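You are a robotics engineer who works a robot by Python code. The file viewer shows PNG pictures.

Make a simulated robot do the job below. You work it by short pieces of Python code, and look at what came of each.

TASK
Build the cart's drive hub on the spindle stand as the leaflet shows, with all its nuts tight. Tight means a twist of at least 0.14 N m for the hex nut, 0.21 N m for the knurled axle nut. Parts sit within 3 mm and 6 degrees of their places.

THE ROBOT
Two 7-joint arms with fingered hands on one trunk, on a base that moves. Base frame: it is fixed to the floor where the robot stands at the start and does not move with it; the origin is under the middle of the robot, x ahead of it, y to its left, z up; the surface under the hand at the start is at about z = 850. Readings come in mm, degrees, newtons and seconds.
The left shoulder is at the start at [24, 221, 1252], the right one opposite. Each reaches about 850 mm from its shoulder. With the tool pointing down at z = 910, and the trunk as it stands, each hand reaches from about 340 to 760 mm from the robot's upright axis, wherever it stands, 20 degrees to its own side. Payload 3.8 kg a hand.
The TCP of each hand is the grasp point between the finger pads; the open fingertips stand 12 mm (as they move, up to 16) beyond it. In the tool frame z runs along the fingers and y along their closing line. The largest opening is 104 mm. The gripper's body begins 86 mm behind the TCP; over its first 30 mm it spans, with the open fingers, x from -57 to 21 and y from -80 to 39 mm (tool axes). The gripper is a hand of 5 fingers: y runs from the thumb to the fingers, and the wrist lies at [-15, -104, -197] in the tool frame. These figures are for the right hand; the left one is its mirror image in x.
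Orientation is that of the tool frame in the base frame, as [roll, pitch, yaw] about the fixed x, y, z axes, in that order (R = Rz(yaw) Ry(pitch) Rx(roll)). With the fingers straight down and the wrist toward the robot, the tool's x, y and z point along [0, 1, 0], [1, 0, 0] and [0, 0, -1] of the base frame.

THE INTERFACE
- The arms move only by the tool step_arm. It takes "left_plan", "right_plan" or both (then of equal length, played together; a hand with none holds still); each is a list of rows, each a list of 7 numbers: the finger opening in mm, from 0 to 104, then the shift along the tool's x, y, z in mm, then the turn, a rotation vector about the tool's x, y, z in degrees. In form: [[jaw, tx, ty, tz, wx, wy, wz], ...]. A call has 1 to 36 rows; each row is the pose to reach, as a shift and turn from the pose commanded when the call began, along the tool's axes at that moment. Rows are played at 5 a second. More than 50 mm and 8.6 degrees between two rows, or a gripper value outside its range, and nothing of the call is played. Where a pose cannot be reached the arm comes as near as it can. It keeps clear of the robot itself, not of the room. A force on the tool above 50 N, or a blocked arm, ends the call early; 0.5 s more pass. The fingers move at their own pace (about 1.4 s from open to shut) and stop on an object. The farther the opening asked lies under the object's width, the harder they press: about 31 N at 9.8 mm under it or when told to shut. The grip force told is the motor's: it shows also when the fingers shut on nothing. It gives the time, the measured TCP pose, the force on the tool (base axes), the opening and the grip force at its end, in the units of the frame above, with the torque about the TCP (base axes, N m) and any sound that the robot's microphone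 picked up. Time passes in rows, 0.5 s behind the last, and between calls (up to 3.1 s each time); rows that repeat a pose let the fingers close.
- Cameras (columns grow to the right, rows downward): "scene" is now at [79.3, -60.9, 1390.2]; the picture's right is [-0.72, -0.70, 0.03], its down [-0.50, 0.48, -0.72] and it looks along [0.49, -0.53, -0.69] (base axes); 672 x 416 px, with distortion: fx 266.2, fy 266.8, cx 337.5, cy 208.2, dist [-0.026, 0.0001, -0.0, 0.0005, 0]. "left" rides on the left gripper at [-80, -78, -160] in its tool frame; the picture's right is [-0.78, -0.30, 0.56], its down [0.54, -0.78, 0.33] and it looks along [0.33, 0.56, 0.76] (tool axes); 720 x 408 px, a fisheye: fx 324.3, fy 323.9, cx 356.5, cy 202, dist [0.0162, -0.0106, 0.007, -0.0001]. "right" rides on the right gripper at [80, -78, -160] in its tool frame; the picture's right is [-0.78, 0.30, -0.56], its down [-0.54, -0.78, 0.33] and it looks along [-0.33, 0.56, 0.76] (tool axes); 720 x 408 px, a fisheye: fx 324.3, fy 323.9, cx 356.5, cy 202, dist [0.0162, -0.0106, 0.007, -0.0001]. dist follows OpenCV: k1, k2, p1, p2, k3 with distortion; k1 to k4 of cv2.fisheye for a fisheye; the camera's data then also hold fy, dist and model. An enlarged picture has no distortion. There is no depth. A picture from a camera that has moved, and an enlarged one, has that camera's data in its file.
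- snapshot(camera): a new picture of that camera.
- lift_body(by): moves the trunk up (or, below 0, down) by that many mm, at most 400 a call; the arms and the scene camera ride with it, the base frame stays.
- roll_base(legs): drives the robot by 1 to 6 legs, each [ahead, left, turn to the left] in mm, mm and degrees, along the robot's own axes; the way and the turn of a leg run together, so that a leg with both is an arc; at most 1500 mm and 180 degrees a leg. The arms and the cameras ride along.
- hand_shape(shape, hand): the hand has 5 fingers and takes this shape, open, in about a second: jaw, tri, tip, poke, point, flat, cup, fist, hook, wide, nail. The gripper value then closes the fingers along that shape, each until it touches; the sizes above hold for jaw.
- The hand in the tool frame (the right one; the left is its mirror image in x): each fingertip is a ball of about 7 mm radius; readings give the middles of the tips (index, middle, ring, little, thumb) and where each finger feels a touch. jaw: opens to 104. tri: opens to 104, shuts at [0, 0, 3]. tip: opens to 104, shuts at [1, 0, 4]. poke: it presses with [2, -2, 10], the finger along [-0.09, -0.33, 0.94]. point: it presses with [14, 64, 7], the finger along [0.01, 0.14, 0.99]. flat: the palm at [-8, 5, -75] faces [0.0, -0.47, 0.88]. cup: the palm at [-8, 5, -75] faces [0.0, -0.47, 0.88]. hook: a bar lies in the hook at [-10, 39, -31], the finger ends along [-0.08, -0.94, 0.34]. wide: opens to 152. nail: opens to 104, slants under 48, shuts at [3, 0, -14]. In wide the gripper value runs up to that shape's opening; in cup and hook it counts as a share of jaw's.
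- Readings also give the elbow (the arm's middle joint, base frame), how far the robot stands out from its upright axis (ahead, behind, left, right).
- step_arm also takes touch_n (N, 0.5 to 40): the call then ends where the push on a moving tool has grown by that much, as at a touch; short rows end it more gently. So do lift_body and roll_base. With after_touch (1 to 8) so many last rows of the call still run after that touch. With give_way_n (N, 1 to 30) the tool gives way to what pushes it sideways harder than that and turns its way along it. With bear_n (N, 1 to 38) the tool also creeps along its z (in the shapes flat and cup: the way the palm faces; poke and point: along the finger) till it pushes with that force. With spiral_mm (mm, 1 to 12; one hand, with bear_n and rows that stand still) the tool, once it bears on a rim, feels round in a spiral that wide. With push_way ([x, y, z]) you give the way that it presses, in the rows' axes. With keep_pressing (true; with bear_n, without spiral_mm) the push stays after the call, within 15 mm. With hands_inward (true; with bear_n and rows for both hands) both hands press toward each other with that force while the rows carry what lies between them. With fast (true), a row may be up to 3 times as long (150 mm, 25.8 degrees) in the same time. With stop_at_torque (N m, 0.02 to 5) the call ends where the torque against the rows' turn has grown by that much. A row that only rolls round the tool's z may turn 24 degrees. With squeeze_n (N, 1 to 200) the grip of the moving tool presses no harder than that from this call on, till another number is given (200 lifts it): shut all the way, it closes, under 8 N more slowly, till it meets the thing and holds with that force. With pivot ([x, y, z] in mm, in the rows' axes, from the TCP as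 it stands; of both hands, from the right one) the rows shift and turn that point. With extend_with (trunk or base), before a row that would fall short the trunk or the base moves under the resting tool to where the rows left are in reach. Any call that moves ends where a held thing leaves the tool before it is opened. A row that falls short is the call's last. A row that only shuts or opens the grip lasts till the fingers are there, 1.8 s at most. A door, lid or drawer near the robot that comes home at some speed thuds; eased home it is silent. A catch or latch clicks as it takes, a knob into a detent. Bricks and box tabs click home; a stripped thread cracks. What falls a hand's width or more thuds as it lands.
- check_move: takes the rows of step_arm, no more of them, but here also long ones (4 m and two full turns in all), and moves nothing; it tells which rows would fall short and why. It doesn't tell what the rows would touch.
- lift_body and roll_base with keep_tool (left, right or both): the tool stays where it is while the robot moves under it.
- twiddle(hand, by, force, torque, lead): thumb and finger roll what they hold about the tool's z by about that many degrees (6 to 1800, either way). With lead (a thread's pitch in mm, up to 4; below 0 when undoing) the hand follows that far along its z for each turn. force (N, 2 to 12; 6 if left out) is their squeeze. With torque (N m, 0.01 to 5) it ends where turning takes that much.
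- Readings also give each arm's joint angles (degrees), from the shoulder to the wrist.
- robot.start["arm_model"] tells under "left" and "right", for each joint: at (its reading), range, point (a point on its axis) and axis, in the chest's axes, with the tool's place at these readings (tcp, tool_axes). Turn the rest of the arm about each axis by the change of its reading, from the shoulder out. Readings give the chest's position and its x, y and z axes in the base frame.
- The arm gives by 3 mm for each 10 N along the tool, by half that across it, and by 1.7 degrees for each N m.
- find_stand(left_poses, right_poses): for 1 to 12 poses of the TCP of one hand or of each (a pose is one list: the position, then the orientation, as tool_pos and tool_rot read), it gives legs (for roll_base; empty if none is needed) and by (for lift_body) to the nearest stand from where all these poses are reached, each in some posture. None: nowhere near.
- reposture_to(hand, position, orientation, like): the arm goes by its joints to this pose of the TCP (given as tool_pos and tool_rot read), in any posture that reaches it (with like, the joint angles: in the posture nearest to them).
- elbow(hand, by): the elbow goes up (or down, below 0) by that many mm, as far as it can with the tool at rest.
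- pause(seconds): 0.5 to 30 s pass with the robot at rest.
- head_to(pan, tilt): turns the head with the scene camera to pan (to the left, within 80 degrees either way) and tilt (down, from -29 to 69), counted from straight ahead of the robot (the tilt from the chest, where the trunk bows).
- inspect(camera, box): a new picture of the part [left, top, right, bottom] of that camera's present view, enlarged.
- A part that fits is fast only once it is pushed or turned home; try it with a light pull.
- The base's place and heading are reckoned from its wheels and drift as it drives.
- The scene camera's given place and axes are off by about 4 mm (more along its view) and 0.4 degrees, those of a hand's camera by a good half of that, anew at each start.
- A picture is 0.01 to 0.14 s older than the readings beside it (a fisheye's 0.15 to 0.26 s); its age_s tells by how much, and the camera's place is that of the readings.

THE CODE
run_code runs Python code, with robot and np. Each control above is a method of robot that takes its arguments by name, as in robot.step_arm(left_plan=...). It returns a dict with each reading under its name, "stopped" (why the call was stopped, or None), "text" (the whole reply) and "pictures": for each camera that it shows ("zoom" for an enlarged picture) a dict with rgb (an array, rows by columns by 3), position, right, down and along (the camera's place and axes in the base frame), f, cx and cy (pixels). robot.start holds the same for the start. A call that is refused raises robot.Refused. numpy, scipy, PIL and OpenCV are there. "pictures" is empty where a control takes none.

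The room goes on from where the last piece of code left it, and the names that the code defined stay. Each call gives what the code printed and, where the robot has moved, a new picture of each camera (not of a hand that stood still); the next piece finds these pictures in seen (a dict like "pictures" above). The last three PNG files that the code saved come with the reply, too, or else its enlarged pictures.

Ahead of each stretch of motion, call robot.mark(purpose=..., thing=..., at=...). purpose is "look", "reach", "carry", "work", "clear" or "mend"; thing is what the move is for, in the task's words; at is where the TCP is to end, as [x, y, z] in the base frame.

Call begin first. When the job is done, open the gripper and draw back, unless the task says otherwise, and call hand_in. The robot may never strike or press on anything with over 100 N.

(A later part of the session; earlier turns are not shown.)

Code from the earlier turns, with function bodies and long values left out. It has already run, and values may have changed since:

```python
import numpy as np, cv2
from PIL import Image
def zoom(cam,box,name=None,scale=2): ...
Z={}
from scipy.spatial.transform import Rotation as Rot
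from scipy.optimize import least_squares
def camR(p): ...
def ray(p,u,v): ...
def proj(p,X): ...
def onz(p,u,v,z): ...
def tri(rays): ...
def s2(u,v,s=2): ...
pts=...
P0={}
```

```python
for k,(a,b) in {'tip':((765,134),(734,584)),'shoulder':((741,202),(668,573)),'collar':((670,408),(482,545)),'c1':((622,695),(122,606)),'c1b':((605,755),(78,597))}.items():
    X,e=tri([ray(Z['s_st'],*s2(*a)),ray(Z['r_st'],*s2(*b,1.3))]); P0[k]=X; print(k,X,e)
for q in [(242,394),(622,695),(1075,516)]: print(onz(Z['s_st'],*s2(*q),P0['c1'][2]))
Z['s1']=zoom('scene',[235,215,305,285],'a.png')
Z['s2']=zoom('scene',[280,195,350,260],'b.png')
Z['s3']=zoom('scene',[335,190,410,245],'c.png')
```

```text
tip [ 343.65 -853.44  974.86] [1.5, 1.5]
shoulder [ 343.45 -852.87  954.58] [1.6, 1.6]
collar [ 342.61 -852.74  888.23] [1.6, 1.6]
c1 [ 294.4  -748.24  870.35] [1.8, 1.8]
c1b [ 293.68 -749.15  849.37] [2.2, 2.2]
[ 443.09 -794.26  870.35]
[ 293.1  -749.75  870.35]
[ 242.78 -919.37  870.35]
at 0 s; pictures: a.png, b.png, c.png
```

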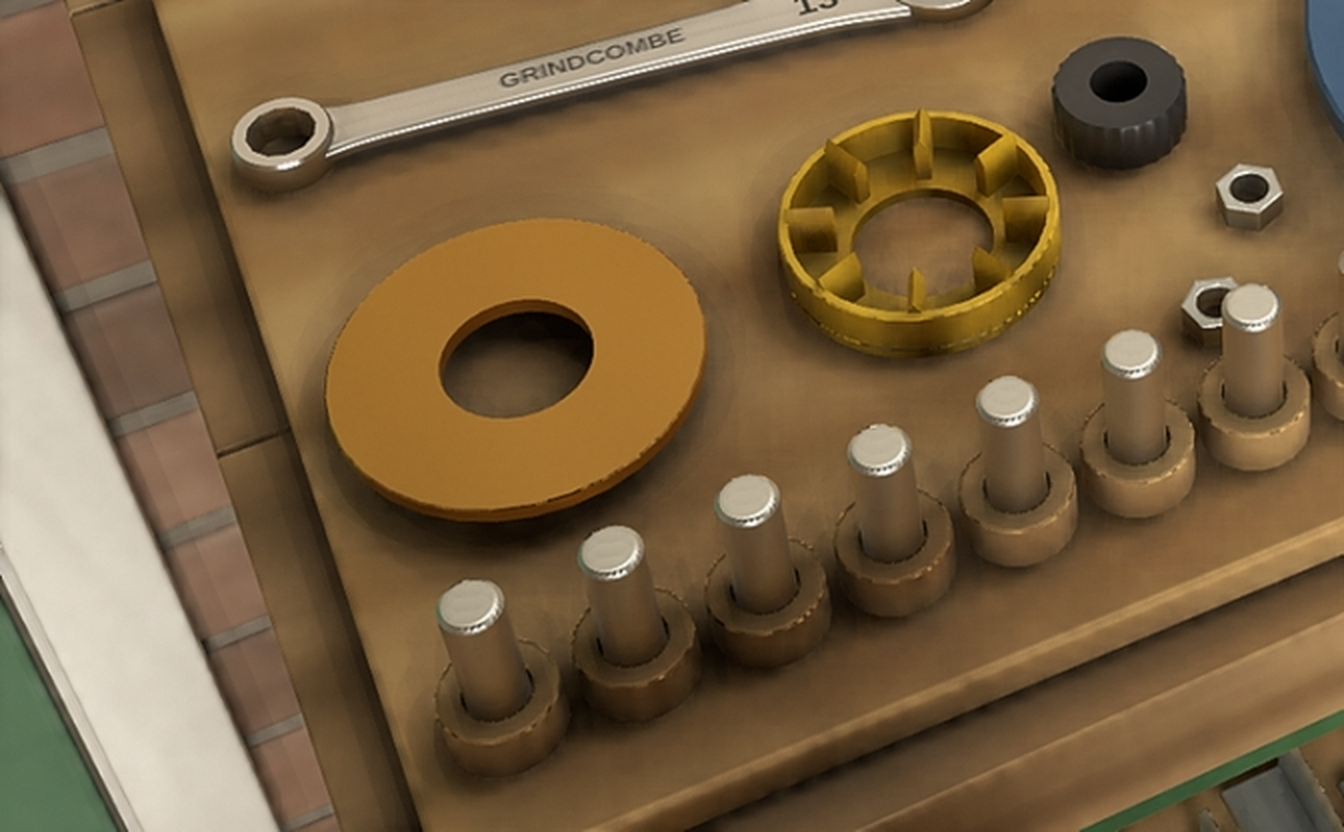

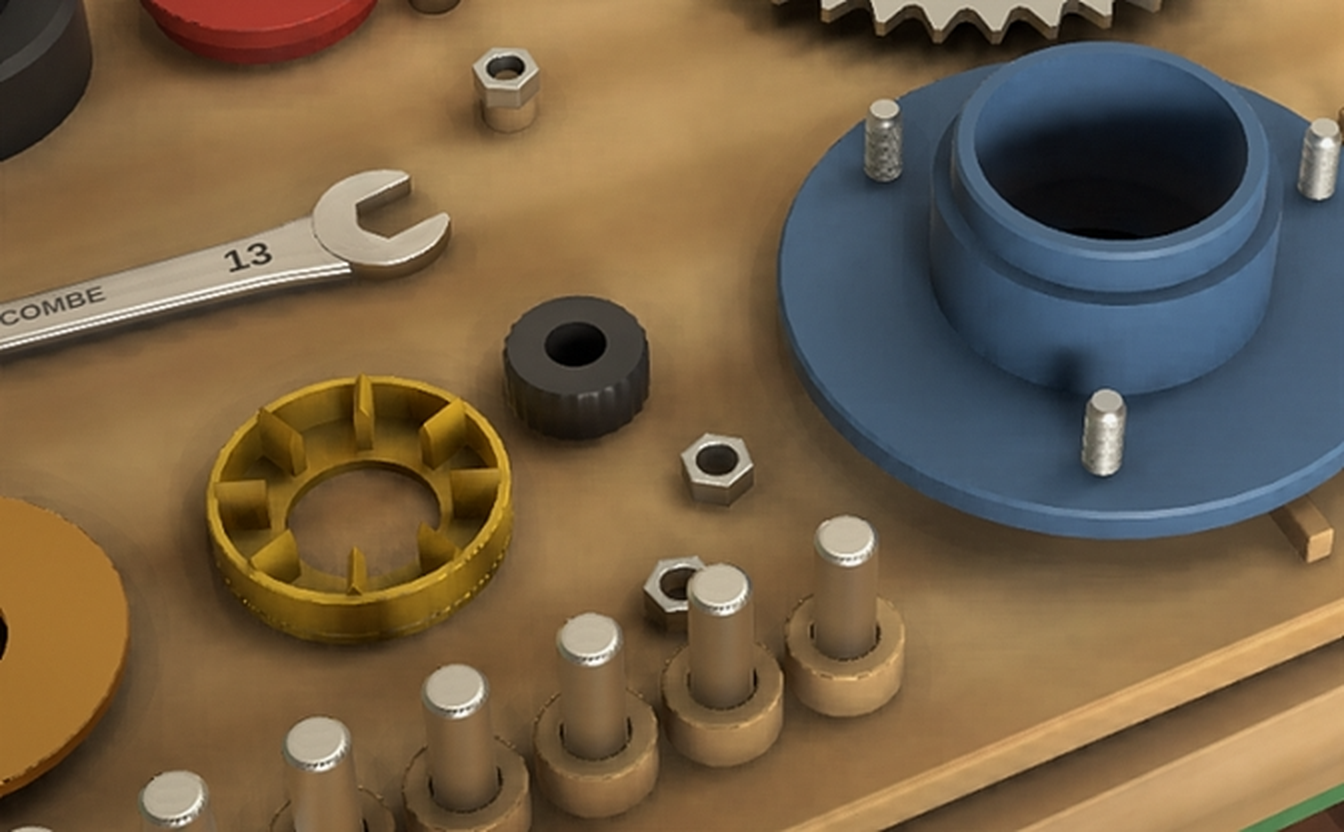

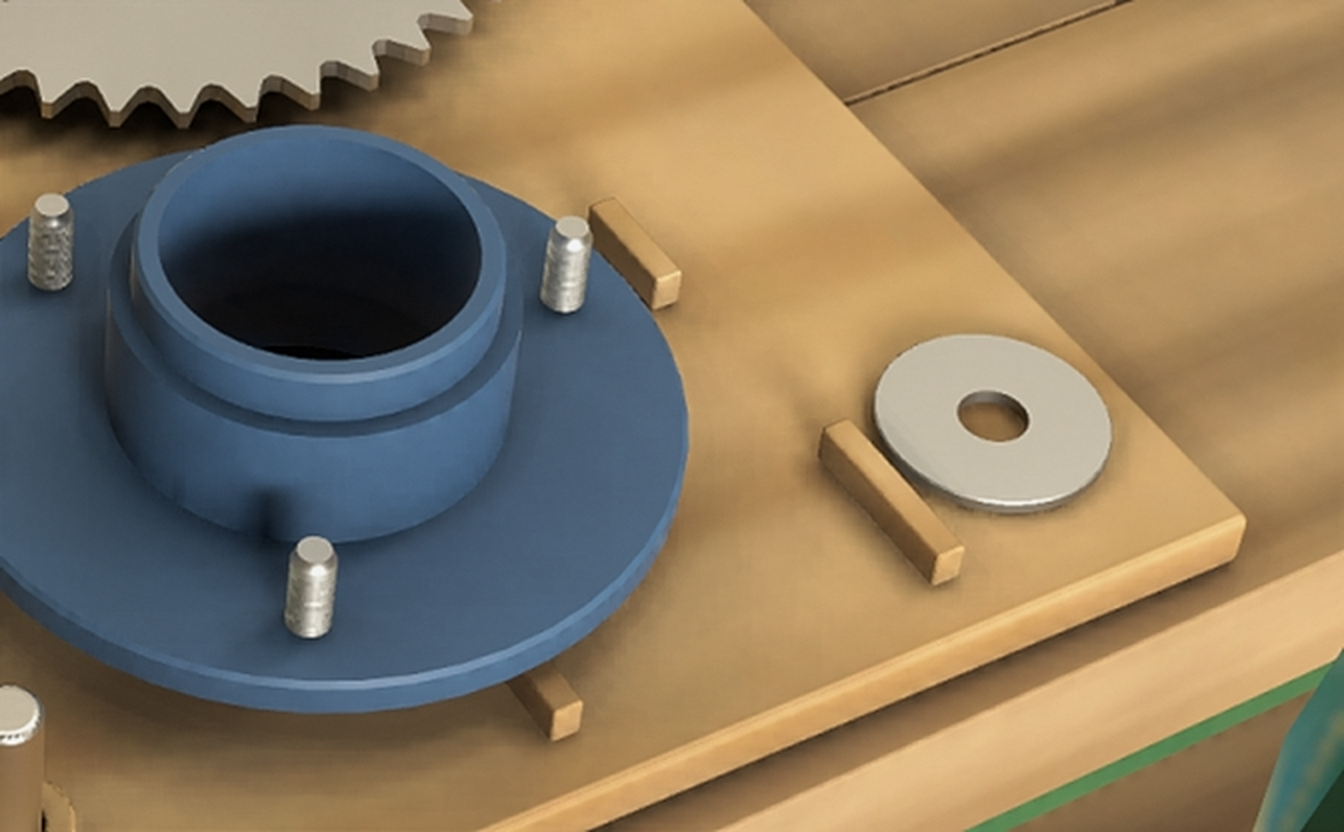

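```python
AM=robot.start['arm_model']
def fk(hand,q):
    m=AM[hand]; R=np.eye(3); t=np.zeros(3); pts=[]
    for i in range(7):
        p=np.array(m['point'][i]); a=np.array(m['axis'][i]); a=a/np.linalg.norm(a)
        pts.append(R@p+t)
        th=np.radians(q[i]-m['at'][i]); K=np.array([[0,-a[2],a[1]],[a[2],0,-a[0]],[-a[1],a[0],0]])
        Ri=np.eye(3)+np.sin(th)*K+(1-np.cos(th))*K@K; ti=p-Ri@p
        t=R@ti+t; R=R@Ri
    return R@np.array(m['tcp'])+t, R@np.array(m['tool_axes']).T, pts
def Rdown(yaw): return Rot.from_euler('xyz',[180,0,yaw],degrees=True).as_matrix()
CH=np.array(robot.start['chest position']); CA=np.array(robot.start['chest axes']).T
def ik(hand,pos,R,q0,ch=CH,ca=CA):
    pc=ca.T@(np.array(pos)-ch); Rc=ca.T@R; rg=np.array(AM[hand]['range'])
    def f(q):
        p,Rq,_=fk(hand,q); return np.r_[p-pc,Rot.from_matrix(Rq@Rc.T).as_rotvec()*300,0.002*(q-q0)]
    s=least_squares(f,np.clip(q0,rg[:,0]+4,rg[:,1]-4),bounds=(rg[:,0]+3,rg[:,1]-3),max_nfev=60)
    return s.x,np.linalg.norm(s.fun[:6])
import time
t0=time.time()
qn=np.array([30,40,20,80,60,-70,0.])
for (x,y) in [(520,-450),(520,-300),(520,-150),(520,0),(520,150),(400,220),(640,150)]:
    out=[]
    q,e=ik('right',[x,y,935],Rdown(90),qn); q90=q.copy()
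    lo=hi=None
    if e<2:
        lo=hi=90
        for sg in (1,-1):
            q=q90.copy()
            for yaw in range(90+sg*15,90+sg*200,sg*15):
                q,e=ik('right',[x,y,935],Rdown(yaw),q)
                if e>2: break
                if sg>0: hi=yaw
                else: lo=yaw
    print((x,y),lo,hi,q90.round(0))
print(time.time()-t0)
def rad(p,c,q,s=2):
    X=onz(p,*s2(*q,s),c[2]); return np.linalg.norm(X-c)
def dia(p,a,b,z): return np.linalg.norm(onz(p,*s2(*a),z)-onz(p,*s2(*b),z))
print('bigwasher',dia(Z['s1'],(326,385),(706,340),867),dia(Z['s1'],(440,370),(594,348),867))
print('cage',dia(Z['s1'],(779,222),(1060,208),868),dia(Z['s1'],(850,248),(994,238),857))
print('roller',dia(Z['s1'],(1104,355),(1161,351),894))
print('knurl',dia(Z['s2'],(504,350),(649,344),870),dia(Z['s2'],(545,345),(606,343),870))
print('hub',dia(Z['s3'],(135,255),(505,258),920),dia(Z['s3'],(159,250),(482,254),920),dia(Z['s3'],(108,300),(522,305),908))
print('washer',dia(Z['s3'],(875,410),(1111,432),864),dia(Z['s3'],(958,413),(1029,420),864))
print('sprocket',dia(Z['s_tray'],(653,125),(975,140),871),dia(Z['s_tray'],(744,124),(885,127),871))
print('flange',dia(Z['s_tray'],(725,345),(1034,350),880))
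print('red',dia(Z['s_tray'],(415,198),(540,188),870),dia(Z['s_tray'],(444,192),(510,186),870))
print('cap',dia(Z['s_tray'],(258,190),(354,182),897),dia(Z['s_tray'],(234,225),(395,215),878))
print('spindle',dia(Z['s_st'],(685,198),(798,215),953),dia(Z['s_st'],(563,395),(777,425),888))
```

```text
(520, -450) -60 180 [ 16.  42.   7.  91.  44. -71.  -5.]
(520, -300) -30 255 [ 17.  34.  -6. 106.  28. -78.  14.]
(520, -150) 15 270 [ 24.  20. -23. 108.  11. -85.  27.]
(520, 0) 30 225 [ 36.   7. -43.  96.   3. -88.  44.]
(520, 150) 60 195 [ 61.  -7. -71.  70.  18. -83.  68.]
(400, 220) 75 225 [ 57. -15. -79.  78.  14. -95.  81.]
(640, 150) None None [ 79. -20. -90.  26.  49. -56.  59.]
31.887022733688354
bigwasher 76.37913401843501 30.96668522999766
cage 60.26514385377392 31.260710219752784
roller 11.26237241501293
knurl 30.03154528127121 12.64415553961866
hub 63.09673843526288 55.12917404176773 71.51152286147065
washer 43.21170979928337 13.009810471073855
sprocket 165.81664762027063 72.94372892665604
flange 135.90163269767714
red 60.19587228777642 31.883248315097045
cap 43.14598208746916 73.70260191591677
spindle 29.83803642168251 59.7010016826772
at 0 s; pictures: none, as the robot has not moved
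```

```python
S=robot.start
def Rof(rot): return Rot.from_euler('xyz',rot,degrees=True).as_matrix()
CMD={h:[np.array(S[h+'_tool_pos']),Rof(S[h+'_tool_rot'])] for h in ('left','right')}
def row(hand,pos,R,jaw,base=None):
    p0,R0=base or CMD[hand]
    return [float(jaw)]+[float(a) for a in R0.T@(np.array(pos)-p0)]+[float(a) for a in np.degrees(Rot.from_matrix(R0.T@R).as_rotvec())]
def chk(hand,poses):
    r=robot.check_move(**{hand+'_plan':[row(hand,p,Rdown(y) if np.isscalar(y) else y,50) for p,y in poses]}); return r
r=chk('right',[([480,-430,1030],90)]+[([480,-430,935],y) for y in range(90,-91,-22)]); print(r['text']); print(r.keys())
r=chk('right',[([480,-430,1030],90)]+[([480,-430,935],y) for y in range(90,271,22)]); print(r['text'])
r=chk('right',[([480,-430,1030],90),([450,0,1000],100),([430,250,1000],110),([430,250,890],110)]); print(r['text'])
```

```text
every row is in reach
right fingertips at the last pose, as now bent (base frame): [[422.0, -440.0, 932.0], [420.0, -423.0, 931.0], [419.0, -406.0, 935.0], [420.0, -391.0, 954.0], [539.0, -426.0, 933.0]]
dict_keys(['stopped', 'text', 'every row is in reach', 'right fingertips at the last pose, as now bent (base frame)', 'pictures'])
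right hand would fall short: row 10 (row 10: joint 6, 7 at its end (1 is at the shoulder); short by 2.0 mm and 7.0 degrees; another posture of the arm reaches the last pose; with extend_with the robot looks for a place from which the rows are in reach)
right fingertips at the last pose, as now bent (base frame): [[421.0, -432.0, 932.0], [422.0, -415.0, 931.0], [423.0, -398.0, 935.0], [426.0, -383.0, 954.0], [539.0, -434.0, 933.0]]
right hand would fall short: row 3 (row 3: the arm would meet the other arm; short by 30.0 mm and 1.0 degrees; another posture of the arm reaches the last pose; with extend_with the robot looks for a place from which the rows are in reach)
right fingertips at the last pose, as now bent (base frame): [[482.0, 275.0, 886.0], [488.0, 259.0, 885.0], [494.0, 244.0, 889.0], [498.0, 229.0, 908.0], [374.0, 229.0, 887.0]]
at 0 s; pictures: scene
```

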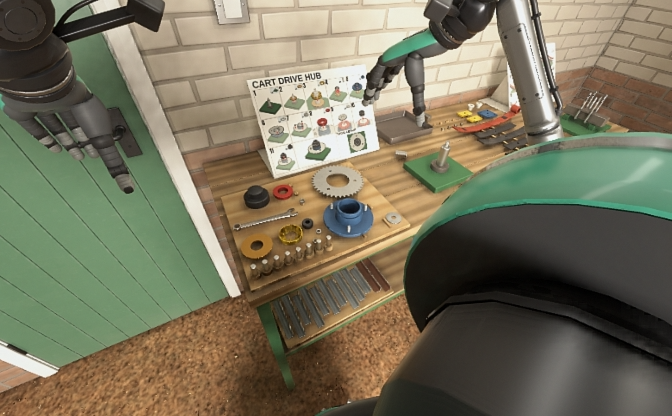

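```python
robot.mark(purpose='reach',thing='bronze thrust washer',at=[494,-226,868])
r=robot.hand_shape(shape='tip',hand='right'); print(r['text'])
Z['h']=zoom('scene',[350,0,500,140],'a.png',1.5)
Z['b']=zoom('scene',[230,240,430,416],'b.png',1.5)
Z['lb']=zoom('left',[480,300,660,408],'c.png',1.2)
```

```text
time_s: 0.9
left_tool_pos: [493.8, -62.7, 1182.3]
left_tool_rot: [180.0, 0.0, 90.1]
left_force: [0.7, 0.1, 0.0]
left_moment: [0.0, 0.02, 0.03]
left_finger_gap: 103.6
left_grasp_force: 0.1
left_shape: jaw
left_fingertips: [[-6.4, 58.1, 3.7], [11.1, 58.6, 3.7], [27.8, 59.3, 0.1], [42.6, 57.5, -19.0], [-0.5, -58.7, 1.9]]
left_joint angles: [91.6, 10.8, -68.0, 92.8, 52.4, -102.6, 70.3]
left_elbow: [316.0, 247.6, 1254.7]
right_tool_pos: [334.3, -474.4, 1188.0]
right_tool_rot: [180.0, -0.1, 90.0]
right_force: [-0.2, -0.5, 0.2]
right_moment: [0.01, 0.03, 0.03]
right_finger_gap: 103.4
right_grasp_force: 0.1
right_shape: tip
right_fingertips: [[0.6, 58.7, 3.5], [-8.7, -3.5, -41.3], [-24.8, -7.6, -51.2], [-35.8, -10.0, -55.2], [-0.3, -59.1, 2.5]]
right_joint angles: [-6.0, 60.8, 56.1, 119.8, 75.4, -105.1, 4.9]
right_elbow: [22.0, -488.2, 1134.0]
trunk travel left (down, up): [-325.0, 131.0]
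robot x, y, heading: [-0.1, -0.4, 0.2]
stands out: [569.0, 316.0, 315.0, 550.0]
chest position: [-16.5, -0.8, 1253.4]
chest axes: [[0.9989, 0.0, -0.0471], [0.0, 1.0, 0.0001], [0.0471, -0.0001, 0.9989]]
head pan, tilt: [-45.9, 41.9]
at 1 s; pictures: scene, a.png, b.png, c.png
```

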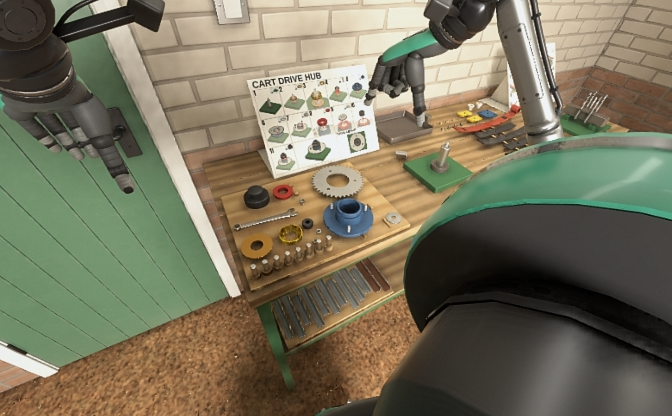

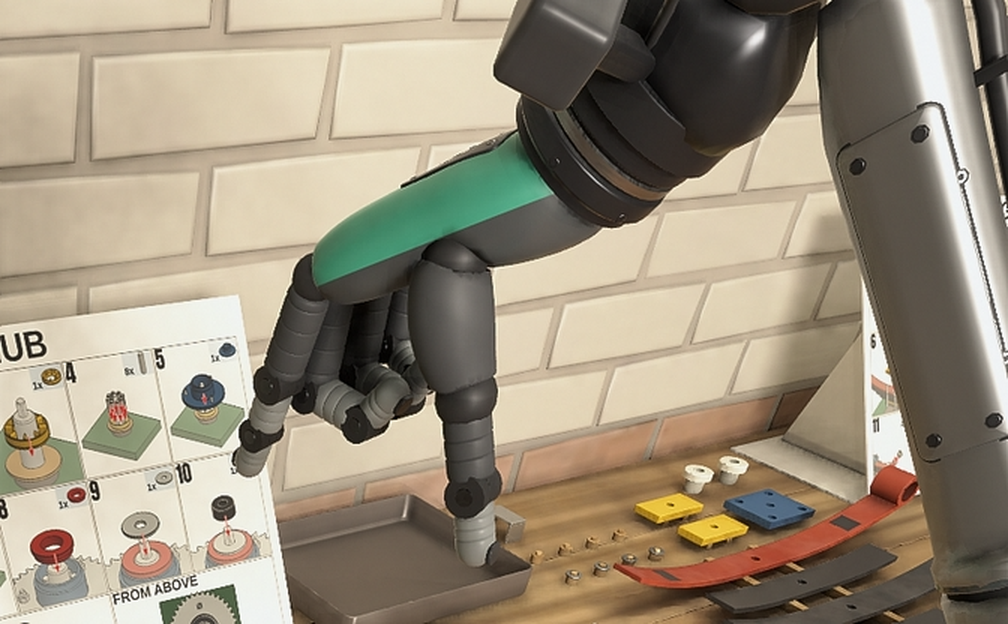

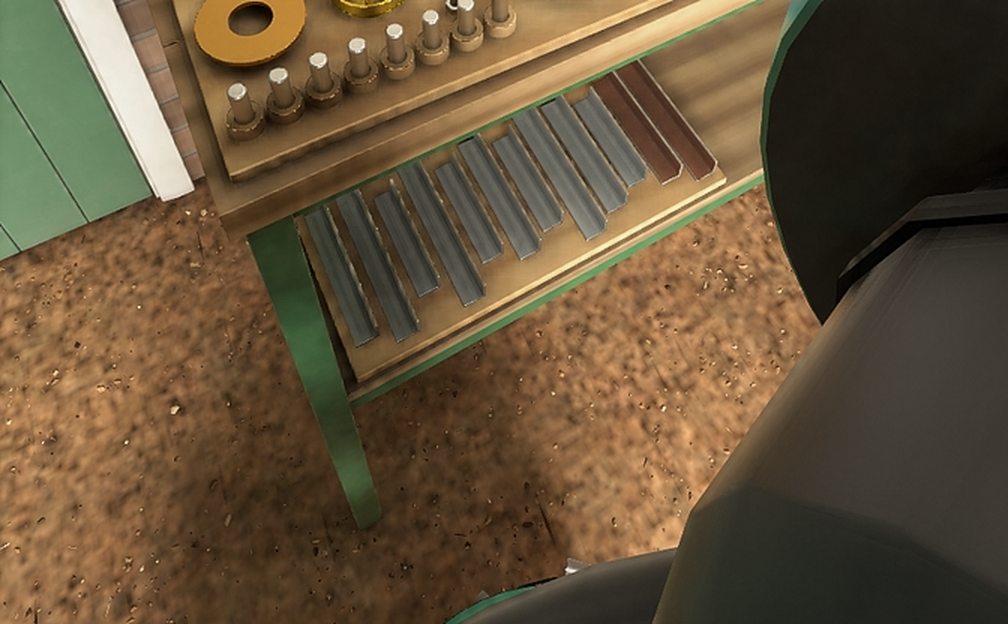

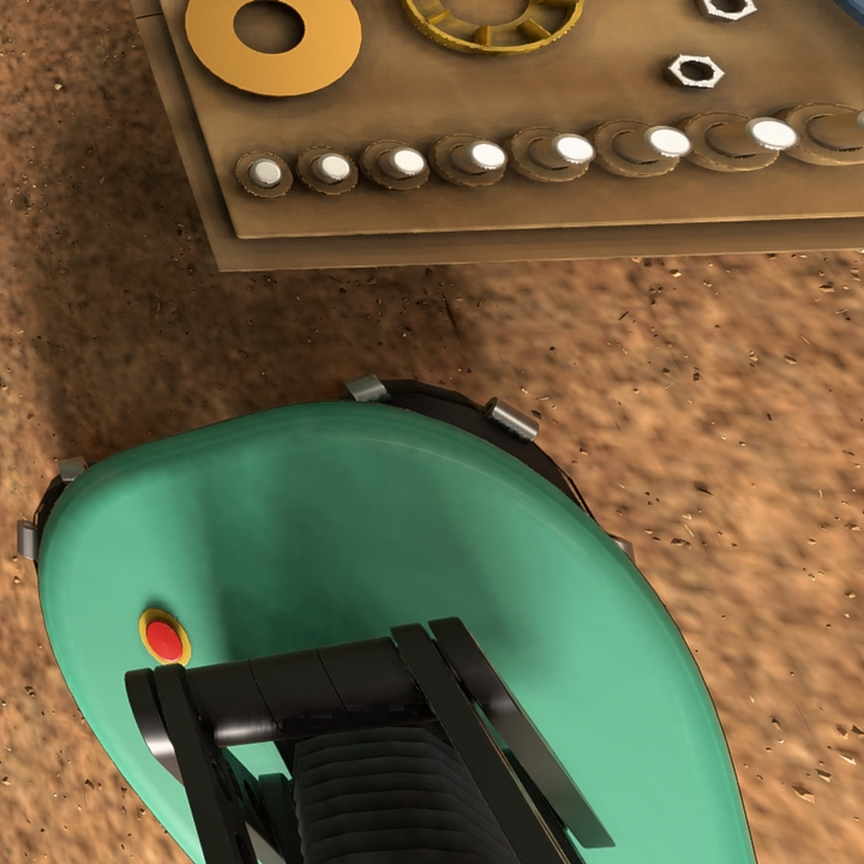

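```python
hd=np.radians(-18.2); Aa=np.array([np.cos(hd),np.sin(hd),0]); Bb=np.array([-np.sin(hd),np.cos(hd),0])
ab=lambda X: np.array([X@Aa,X@Bb,X[2]])
print('bench corner',ab(tri([ray(Z['b'],*s2(222,216,1.5)),ray(Z['lb'],*s2(218,270,1.2)),ray(Z['r_tray'],*s2(208,440))])[0]))
print('leg foot',ab(onz(Z['b'],*s2(360,528,1.5),0)),ab(onz(Z['b'],*s2(382,516,1.5),0)))
for q,z in [((365,385),90),((515,418),90),((70,468),90),((28,540),90),((320,402),230),((100,458),230)]: print('base',onz(Z['lb'],*s2(*q,1.2),z))
print('wheel',tri([ray(Z['lb'],*s2(515,418,1.2)),ray(Z['r_tray'],*s2(420,1138))]),tri([ray(Z['lb'],*s2(365,385,1.2)),ray(Z['r_tray'],*s2(348,1025))]))
for k in ['tip','r1','r8','bigwasher','cage_top','hubtop','sprk','washer','cap_top','red']: print(k,ab(P0[k]))
def inrobot(X,a,b,h):
    d=ab(X)-[a,b,0]; c,s=np.cos(np.radians(h)),np.sin(np.radians(h)); return np.array([c*d[0]+s*d[1],-s*d[0]+c*d[1],d[2]])
for (a,b,h) in [(50,-330,0),(50,-350,8),(70,-340,0)]:
    print((a,b,h),{k:inrobot(P0[k],a,b,h)[:2].round(0).tolist() for k in ['tip','r1','bigwasher','hubtop','sprk']})
```

```text
bench corner [419.18  -2.87 838.59]
leg foot [423.33 -14.54   0.  ] [422.72 -43.67   0.  ]
base [ 214.98 -180.36   90.  ]
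base [ 153.95 -286.93   90.  ]
base [216.37 196.01  90.  ]
base [155.7  295.14  90.  ]
base [ 234.21 -128.48  230.  ]
base [239.96 118.61 230.  ]
wheel (array([ 164.25, -279.64,  145.94]), [1.6, 1.6]) (array([ 219.01, -178.53,  123.51]), [1.6, 1.6])
tip [ 593.02 -703.41  974.86]
r1 [464.36 -35.63 893.76]
r8 [ 464.62 -218.73  895.03]
bigwasher [539.63 -60.58 866.87]
cage_top [ 539.99 -148.32  868.37]
hubtop [ 516.65 -306.26  919.76]
sprk [ 679.01 -358.32  871.83]
washer [ 473.98 -426.72  864.24]
cap_top [ 708.57 -107.81  897.23]
red [ 705.62 -185.68  870.23]
(50, -330, 0) {'tip': [543.0, -373.0], 'r1': [414.0, 294.0], 'bigwasher': [490.0, 269.0], 'hubtop': [467.0, 24.0], 'sprk': [629.0, -28.0]}
(50, -350, 8) {'tip': [489.0, -426.0], 'r1': [454.0, 254.0], 'bigwasher': [525.0, 218.0], 'hubtop': [468.0, -22.0], 'sprk': [622.0, -96.0]}
(70, -340, 0) {'tip': [523.0, -363.0], 'r1': [394.0, 304.0], 'bigwasher': [470.0, 279.0], 'hubtop': [447.0, 34.0], 'sprk': [609.0, -18.0]}
at 1 s; pictures: none, as the robot has not moved
```

```python
def chk2(rp,lp):
    n=max(len(rp),len(lp)); rp=rp+[rp[-1]]*(n-len(rp)); lp=lp+[lp[-1]]*(n-len(lp))
    f=lambda h,ps:[row(h,p,Rdown(y) if np.isscalar(y) else y,50) for p,y in ps]
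    r=robot.check_move(right_plan=f('right',rp),left_plan=f('left',lp)); 
    return '\n'.join(l for l in r['text'].split('\n') if 'fingertips' not in l)
LP=[([330,520,1150],110)]
for (a,b,h) in [(90,-320,0),(90,-300,0),(80,-330,5),(90,-280,-5)]:
    g=lambda k,z:np.r_[inrobot(P0[k],a,b,h)[:2],z]
    print((a,b,h),{k:inrobot(P0[k],a,b,h)[:2].round(0).tolist() for k in ['tip','r1','bigwasher','hubtop','sprk']})
    st=[(CMD['right'][0],90)]
    print(' W',chk2(st+[(g('bigwasher',1000),120),(g('bigwasher',866),120)],LP))
    print(' R',chk2(st+[(g('r1',1000),115),(g('r1',890),115),(g('r1',1030),115)],LP))
    print(' +',chk2(st+[(g('tip',1030),y) for y in range(90,251,20)]+[(g('tip',935),250)],LP))
    print(' -',chk2(st+[(g('tip',1030),y) for y in range(90,-71,-20)]+[(g('tip',935),-70)],LP))
```

```text
(90, -320, 0) {'tip': [503.0, -383.0], 'r1': [374.0, 284.0], 'bigwasher': [450.0, 259.0], 'hubtop': [427.0, 14.0], 'sprk': [589.0, -38.0]}
 W every row is in reach
 R right hand would fall short: row 2, 3, 4 (row 2: joint 4 at its end (1 is at the shoulder); short by 584.0 mm and 18.0 degrees; the last pose is in reach with the trunk moved by 50.0 mm; with extend_with the robot looks for a place from which the rows are in reach)
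 + every row is in reach
 - every row is in reach
(90, -300, 0) {'tip': [503.0, -403.0], 'r1': [374.0, 264.0], 'bigwasher': [450.0, 239.0], 'hubtop': [427.0, -6.0], 'sprk': [589.0, -58.0]}
 W every row is in reach
 R right hand would fall short: row 2, 3, 4 (row 2: joint 4 at its end (1 is at the shoulder); short by 560.0 mm and 18.0 degrees; the last pose is in reach with the trunk moved by 50.0 mm; with extend_with the robot looks for a place from which the rows are in reach)
 + right hand would fall short: row 11 (row 11: joint 6, 7 at its end (1 is at the shoulder); short by 24.0 mm and 0.0 degrees; the last pose is in reach with the trunk moved by -150.0 mm; with extend_with the robot looks for a place from which the rows are in reach)
 - every row is in reach
(80, -330, 5) {'tip': [479.0, -417.0], 'r1': [409.0, 260.0], 'bigwasher': [481.0, 228.0], 'hubtop': [437.0, -14.0], 'sprk': [594.0, -80.0]}
 W every row is in reach
 R right hand would fall short: row 2, 3, 4 (row 2: joint 4 at its end (1 is at the shoulder); short by 523.0 mm and 18.0 degrees; the last pose is in reach with the trunk moved by 50.0 mm; with extend_with the robot looks for a place from which the rows are in reach)
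 + every row is in reach
 - every row is in reach
(90, -280, -5) {'tip': [538.0, -378.0], 'r1': [352.0, 276.0], 'bigwasher': [429.0, 258.0], 'hubtop': [427.0, 11.0], 'sprk': [594.0, -27.0]}
 W every row is in reach
 R right hand would fall short: row 2, 3, 4 (row 2: joint 4 at its end (1 is at the shoulder); short by 590.0 mm and 19.0 degrees; the last pose is in reach with the trunk moved by 50.0 mm; with extend_with the robot looks for a place from which the rows are in reach)
 + right hand would fall short: row 8, 9, 10, 11 (row 8: joint 6 at its end (1 is at the shoulder); short by 2.0 mm and 3.0 degrees; the last pose is in reach with the trunk moved by -100.0 mm; with extend_with the robot looks for a place from which the rows are in reach)
 - right hand would fall short: row 11 (row 11: the arm is stretched; short by 23.0 mm and 0.0 degrees; the last pose is in reach with the trunk moved by -150.0 mm; with extend_with the robot looks for a place from which the rows are in reach)
at 1 s; pictures: scene
```

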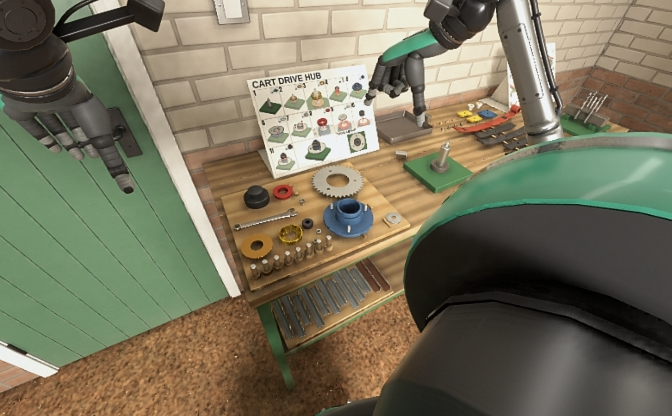

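```python
for (a,b,h) in [(90,-320,0),(85,-325,4)]:
    g=lambda k,z:np.r_[inrobot(P0[k],a,b,h)[:2],z]
    print((a,b,h),{k:inrobot(P0[k],a,b,h)[:2].round(0).tolist() for k in ['tip','r1','r8','bigwasher','hubtop','sprk']})
    st=[(g('tip',1030),90),([500,-60,1040],100)]
    for yw in (90,115):
        print(' R',yw,chk2(st+[(g('r1',1000),yw),(g('r1',890),yw),(g('r1',1000),yw),([500,-60,1040],150),(g('tip',1030),200),(g('tip',1030),250),(g('tip',930),250),(g('tip',1030),250),([500,-60,1040],150),(g('r8',1000),yw),(g('r8',890),yw),(g('r8',1000),yw),([500,-100,1040],60),(g('tip',1030),0),(g('tip',1030),-70),(g('tip',930),-70)],LP))
```

```text
(90, -320, 0) {'tip': [503.0, -383.0], 'r1': [374.0, 284.0], 'r8': [375.0, 101.0], 'bigwasher': [450.0, 259.0], 'hubtop': [427.0, 14.0], 'sprk': [589.0, -38.0]}
 R 90 right hand would fall short: row 3, 4, 5 (row 3: joint 2 at its end (1 is at the shoulder); short by 17.0 mm and 0.0 degrees; another posture of the arm reaches the last pose; with extend_with the robot looks for a place from which the rows are in reach)
 R 115 every row is in reach
(85, -325, 4) {'tip': [480.0, -413.0], 'r1': [399.0, 262.0], 'r8': [386.0, 80.0], 'bigwasher': [472.0, 232.0], 'hubtop': [432.0, -11.0], 'sprk': [590.0, -75.0]}
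 R 90 right hand would fall short: row 4 (row 4: the arm would meet the robot's body; short by 25.0 mm and 0.0 degrees; another posture of the arm reaches the last pose; with extend_with the robot looks for a place from which the rows are in reach)
 R 115 every row is in reach
at 1 s; pictures: scene
```

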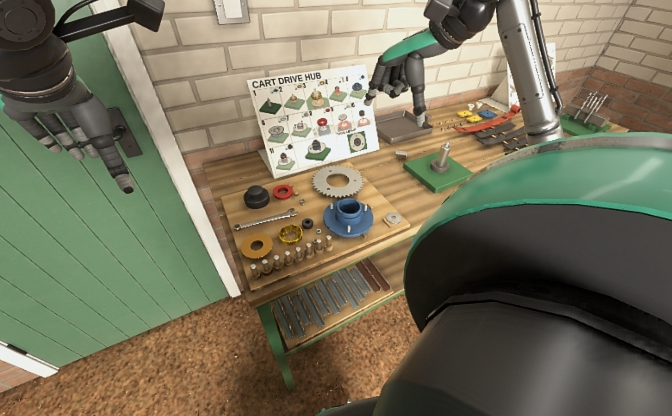

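```python
from scipy.ndimage import map_coordinates, gaussian_filter
CUR={k:robot.snapshot(camera=k)['pictures'][k] for k in ('scene','left','right')}
def refresh(cams=('scene','left','right')):
    for k in cams: CUR[k]=robot.snapshot(camera=k)['pictures'][k]
def grab(cam,X,half,minbox=None):
    p=CUR[cam]; H,W=p['rgb'].shape[:2]
    X=np.array(X,float); d=X-p['position']; dist=np.linalg.norm(d)
    if d@p['along']<0.3*dist: return None
    u,v=proj(p,X)[0]
    if not(2<u<W-2 and 2<v<H-2): return None
    a=np.linspace(0,2*np.pi,16); pts=proj(p,X+half*np.stack([np.cos(a),np.sin(a),0*a],1))
    h=max(np.abs(pts-[u,v]).max(),minbox or (34 if cam=='scene' else 55))
    box=[int(max(0,u-h)),int(max(0,v-h)),int(min(W,u+h+1)),int(min(H,v+h+1))]
    try: q=robot.inspect(camera=cam,box=box)['pictures']['zoom']
    except robot.Refused as e: print('refused',e); return None
    q['cam']=cam; return q
def circ(C,r,a): return np.array(C,float)+r*np.stack([np.cos(a),np.sin(a),0*a],1)
def sheet(ims,name='a.png',cols=3,size=400):
    ims=[i for i in ims if i is not None]; rows=(len(ims)+cols-1)//cols
    out=np.zeros((rows*size,cols*size,3),np.uint8)
    for i,im in enumerate(ims):
        s=size/max(im.shape[:2]); im=cv2.resize(im,None,fx=s,fy=s,interpolation=cv2.INTER_AREA if s<1 else cv2.INTER_CUBIC)[:size,:size]
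        out[(i//cols)*size:(i//cols)*size+im.shape[0],(i%cols)*size:(i%cols)*size+im.shape[1]]=im
    Image.fromarray(out).save(name)
SITES={'bigwasher':45,'cage_top':38,'knurl':22,'red':38,'cap_top':45,'sprk':70,'hubtop':70,'washer':30,'r1':15,'r8':15,'tip':30,'collar':45,'nutA':12,'nutB':12,'nutC':12}
V0={}
for cam in CUR:
    for k,h in SITES.items():
        q=grab(cam,P0[k],h)
        if q is not None: V0[cam,k]=q
print({k:(round(v['f']),v['rgb'].shape[:2]) for k,v in V0.items()})
sheet([V0.get((c,k),{}).get('rgb') for k in ['washer','red'] for c in ['scene','right','left']],size=420)
zoom('right',[0,250,200,408],'b.png',1)
```

```text
{('scene', 'bigwasher'): (1596, (416, 672)), ('scene', 'cage_top'): (1602, (416, 672)), ('scene', 'knurl'): (1604, (416, 672)), ('scene', 'red'): (1602, (416, 672)), ('scene', 'cap_top'): (1600, (416, 672)), ('scene', 'sprk'): (1606, (416, 672)), ('scene', 'hubtop'): (1608, (416, 672)), ('scene', 'washer'): (1604, (416, 672)), ('scene', 'r1'): (1590, (416, 672)), ('scene', 'r8'): (1606, (416, 672)), ('scene', 'tip'): (1584, (416, 672)), ('scene', 'collar'): (1594, (416, 672)), ('scene', 'nutA'): (1604, (416, 672)), ('scene', 'nutB'): (1606, (416, 672)), ('scene', 'nutC'): (1604, (416, 672)), ('left', 'bigwasher'): (1172, (720, 720)), ('left', 'cage_top'): (854, (720, 720)), ('left', 'knurl'): (703, (720, 720)), ('left', 'red'): (837, (720, 720)), ('left', 'cap_top'): (1096, (720, 720)), ('left', 'sprk'): (368, (720, 720)), ('left', 'r1'): (1065, (720, 720)), ('left', 'r8'): (336, (720, 720)), ('left', 'nutA'): (687, (720, 720)), ('left', 'nutB'): (309, (720, 720)), ('left', 'nutC'): (326, (720, 720)), ('right', 'bigwasher'): (1196, (720, 720)), ('right', 'cage_top'): (1468, (720, 720)), ('right', 'knurl'): (1648, (720, 720)), ('right',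 'red'): (1821, (720, 720)), ('right', 'cap_top'): (1636, (720, 720)), ('right', 'sprk'): (2025, (720, 720)), ('right', 'hubtop'): (1754, (720, 720)), ('right', 'washer'): (1575, (720, 720)), ('right', 'r1'): (912, (720, 720)), ('right', 'r8'): (1420, (720, 720)), ('right', 'tip'): (1544, (720, 720)), ('right', 'collar'): (1702, (720, 720)), ('right', 'nutA'): (1829, (720, 720)), ('right', 'nutB'): (1589, (720, 720)), ('right', 'nutC'): (1468, (720, 720))}
at 1 s; pictures: a.png, b.png
```

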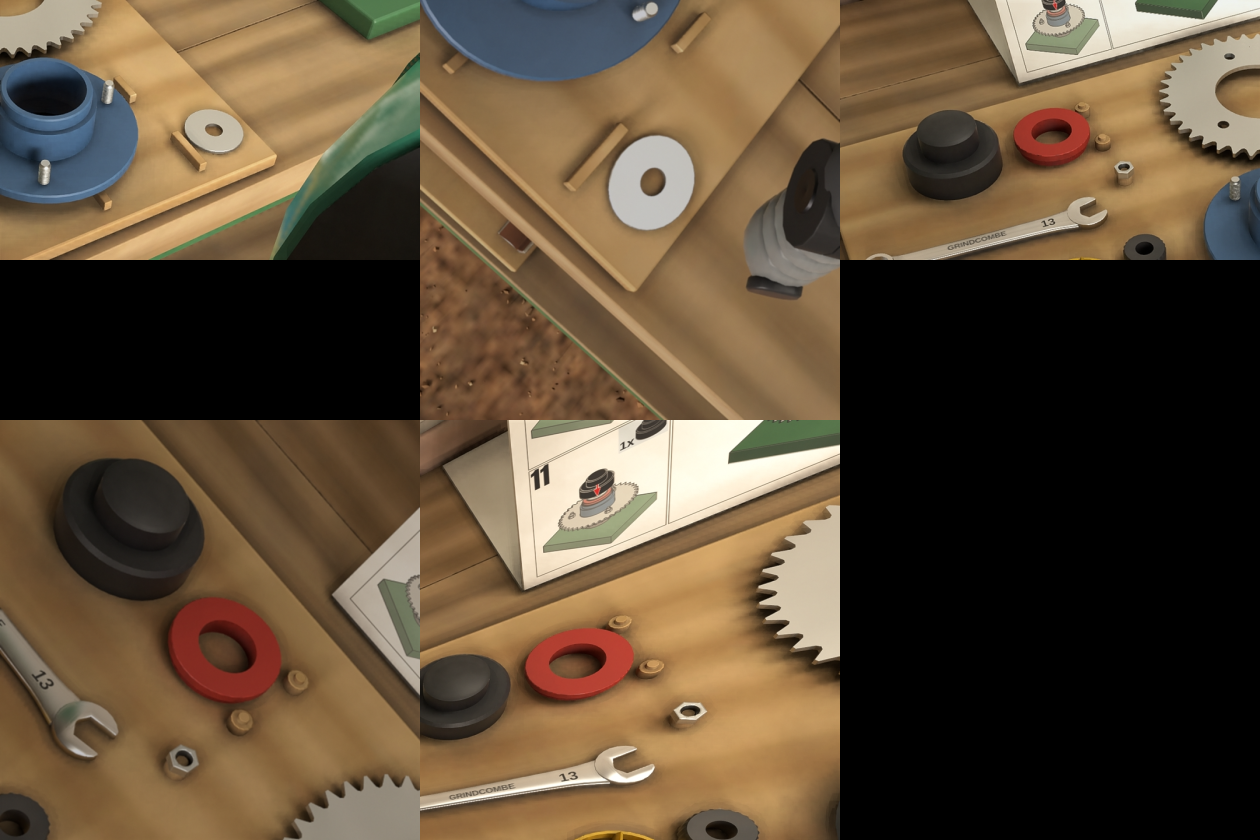

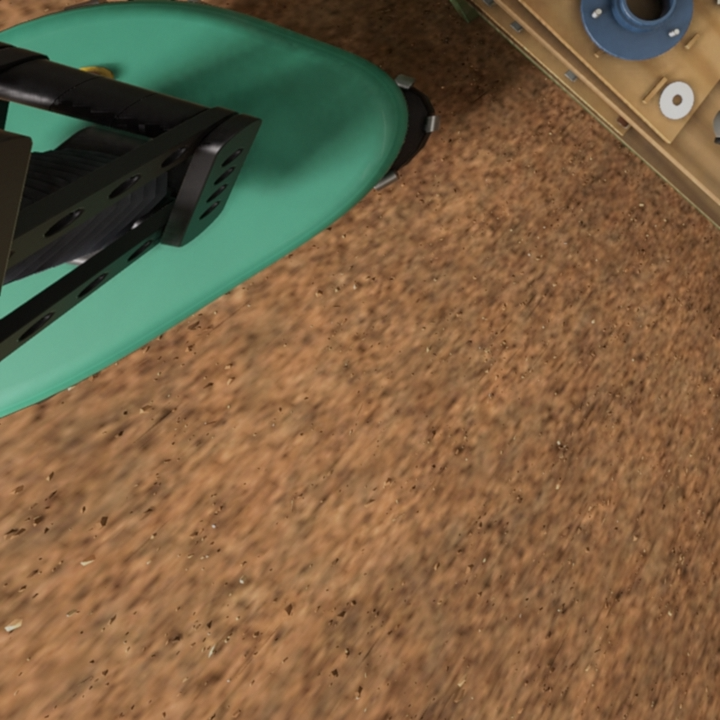

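```python
def brief(r,hands=('right',)):
    s='t=%.1f stopped=%s'%(r['time_s'],r['stopped'])
    for h in hands:
        s+='\n %s pos %s rot %s F %s M %s gap %s grip %s q %s'%(h,r[h+'_tool_pos'],r[h+'_tool_rot'],r[h+'_force'],r[h+'_moment'],r[h+'_finger_gap'],r[h+'_grasp_force'],r[h+'_joint angles'])
    known=('time_s','left_','right_','trunk travel','robot x','stands out','chest ','head pan')
    ex=[l for l in r['text'].split('\n') if not l.startswith(known)]
    if ex: s+='\n '+' | '.join(ex)
    print(s)
robot.mark(purpose='reach',thing='parts board and spindle stand',at=[494,-226,1000])
r=robot.roll_base(legs=[[25.5,-331,-15.4]]); print(r['text'])
r=robot.head_to(pan=-3,tilt=48); LAST=r; print(r['head pan, tilt'],r['robot x, y, heading'])
```

```text
time_s: 3.9
left_tool_pos: [439.3, -517.1, 1180.9]
left_tool_rot: [-179.9, -0.1, 75.0]
left_force: [-0.7, -0.6, 0.6]
left_moment: [0.0, -0.01, -0.03]
left_finger_gap: 103.6
left_grasp_force: 0.0
left_shape: jaw
left_fingertips: [[-6.4, 58.1, 3.7], [11.1, 58.6, 3.7], [27.8, 59.3, 0.1], [42.6, 57.5, -19.0], [-0.5, -58.7, 1.9]]
left_joint angles: [91.6, 10.8, -68.0, 92.8, 52.4, -102.6, 70.3]
left_elbow: [348.9, -165.8, 1257.3]
right_tool_pos: [180.7, -873.3, 1187.4]
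right_tool_rot: [180.0, -0.1, 75.0]
right_force: [-0.5, -0.2, 0.1]
right_moment: [0.02, 0.01, 0.03]
right_finger_gap: 103.9
right_grasp_force: 0.1
right_shape: tip
right_fingertips: [[-0.2, 57.6, 1.8], [-8.9, -4.2, -46.3], [-25.5, -6.7, -54.7], [-36.1, -8.0, -60.5], [0.1, -60.9, 2.3]]
right_joint angles: [-6.0, 60.8, 56.0, 119.7, 75.4, -105.1, 4.9]
right_elbow: [-126.4, -805.4, 1131.1]
trunk travel left (down, up): [-325.0, 131.0]
robot x, y, heading: [-19.2, -326.3, -15.1]
stands out: [569.0, 349.0, 348.0, 551.0]
chest position: [-36.0, -322.7, 1253.7]
chest axes: [[0.9648, -0.2586, -0.0473], [0.2589, 0.9659, 0.0011], [0.0454, -0.0133, 0.9989]]
head pan, tilt: [-45.9, 41.9]
[-3.0, 48.0] [-19.2, -326.1, -15.1]
at 5 s; pictures: scene, right, left
```

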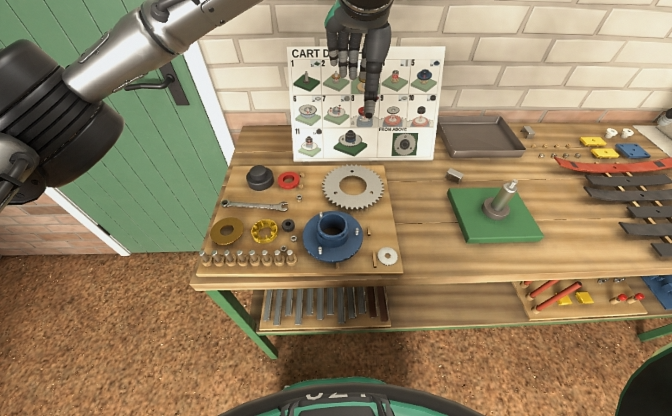

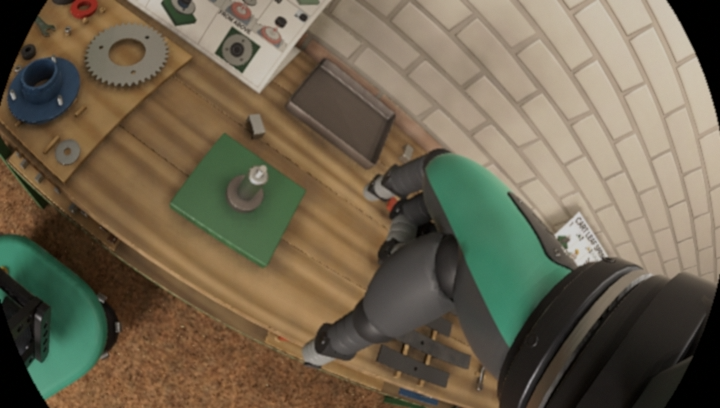

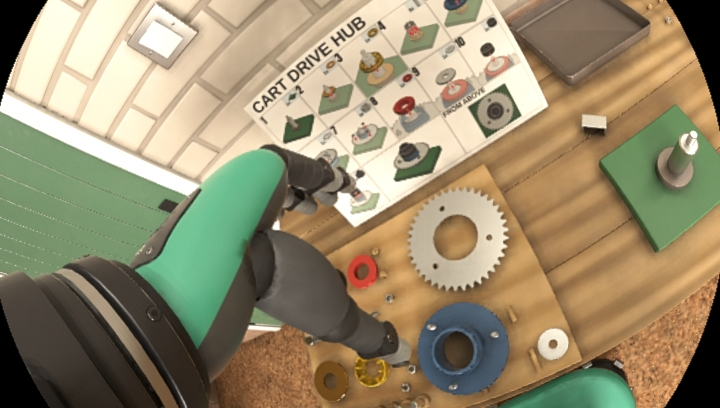

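```python
refresh()
V1={}
for cam in CUR:
    for k,h in SITES.items():
        q=grab(cam,P0[k],h,minbox=None if cam=='scene' else 45)
        if q is not None: V1[cam,k]=q
def crop(p,X,half):
    a=np.linspace(0,2*np.pi,24); pts=proj(p,circ(X,half,a)); c=pts.mean(0); h=int(np.abs(pts-c).max())+2
    M=np.array([[1,0,-(c[0]-h)],[0,1,-(c[1]-h)]],float)
    return cv2.warpAffine(p['rgb'],M,(2*h,2*h))
ims=[]
for k in ['bigwasher','cage_top','tip','washer']:
    for c in ['scene','right','left']:
        ims.append(crop(V1[c,k],P0[k],SITES[k]*1.15) if (c,k) in V1 else np.zeros((10,10,3),np.uint8))
sheet(ims,cols=3,size=330)
print(list(V1))
```

```text
[('scene', 'bigwasher'), ('scene', 'cage_top'), ('scene', 'knurl'), ('scene', 'red'), ('scene', 'cap_top'), ('scene', 'sprk'), ('scene', 'hubtop'), ('scene', 'washer'), ('scene', 'r1'), ('scene', 'r8'), ('scene', 'tip'), ('scene', 'collar'), ('scene', 'nutA'), ('scene', 'nutB'), ('scene', 'nutC'), ('left', 'bigwasher'), ('left', 'cage_top'), ('left', 'knurl'), ('left', 'red'), ('left', 'cap_top'), ('left', 'sprk'), ('left', 'hubtop'), ('left', 'washer'), ('left', 'r8'), ('left', 'tip'), ('left', 'collar'), ('left', 'nutA'), ('left', 'nutB'), ('left', 'nutC'), ('right', 'cage_top'), ('right', 'knurl'), ('right', 'red'), ('right', 'sprk'), ('right', 'hubtop'), ('right', 'washer'), ('right', 'tip'), ('right', 'collar'), ('right', 'nutA'), ('right', 'nutB'), ('right', 'nutC')]
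at 5 s; pictures: a.png
```

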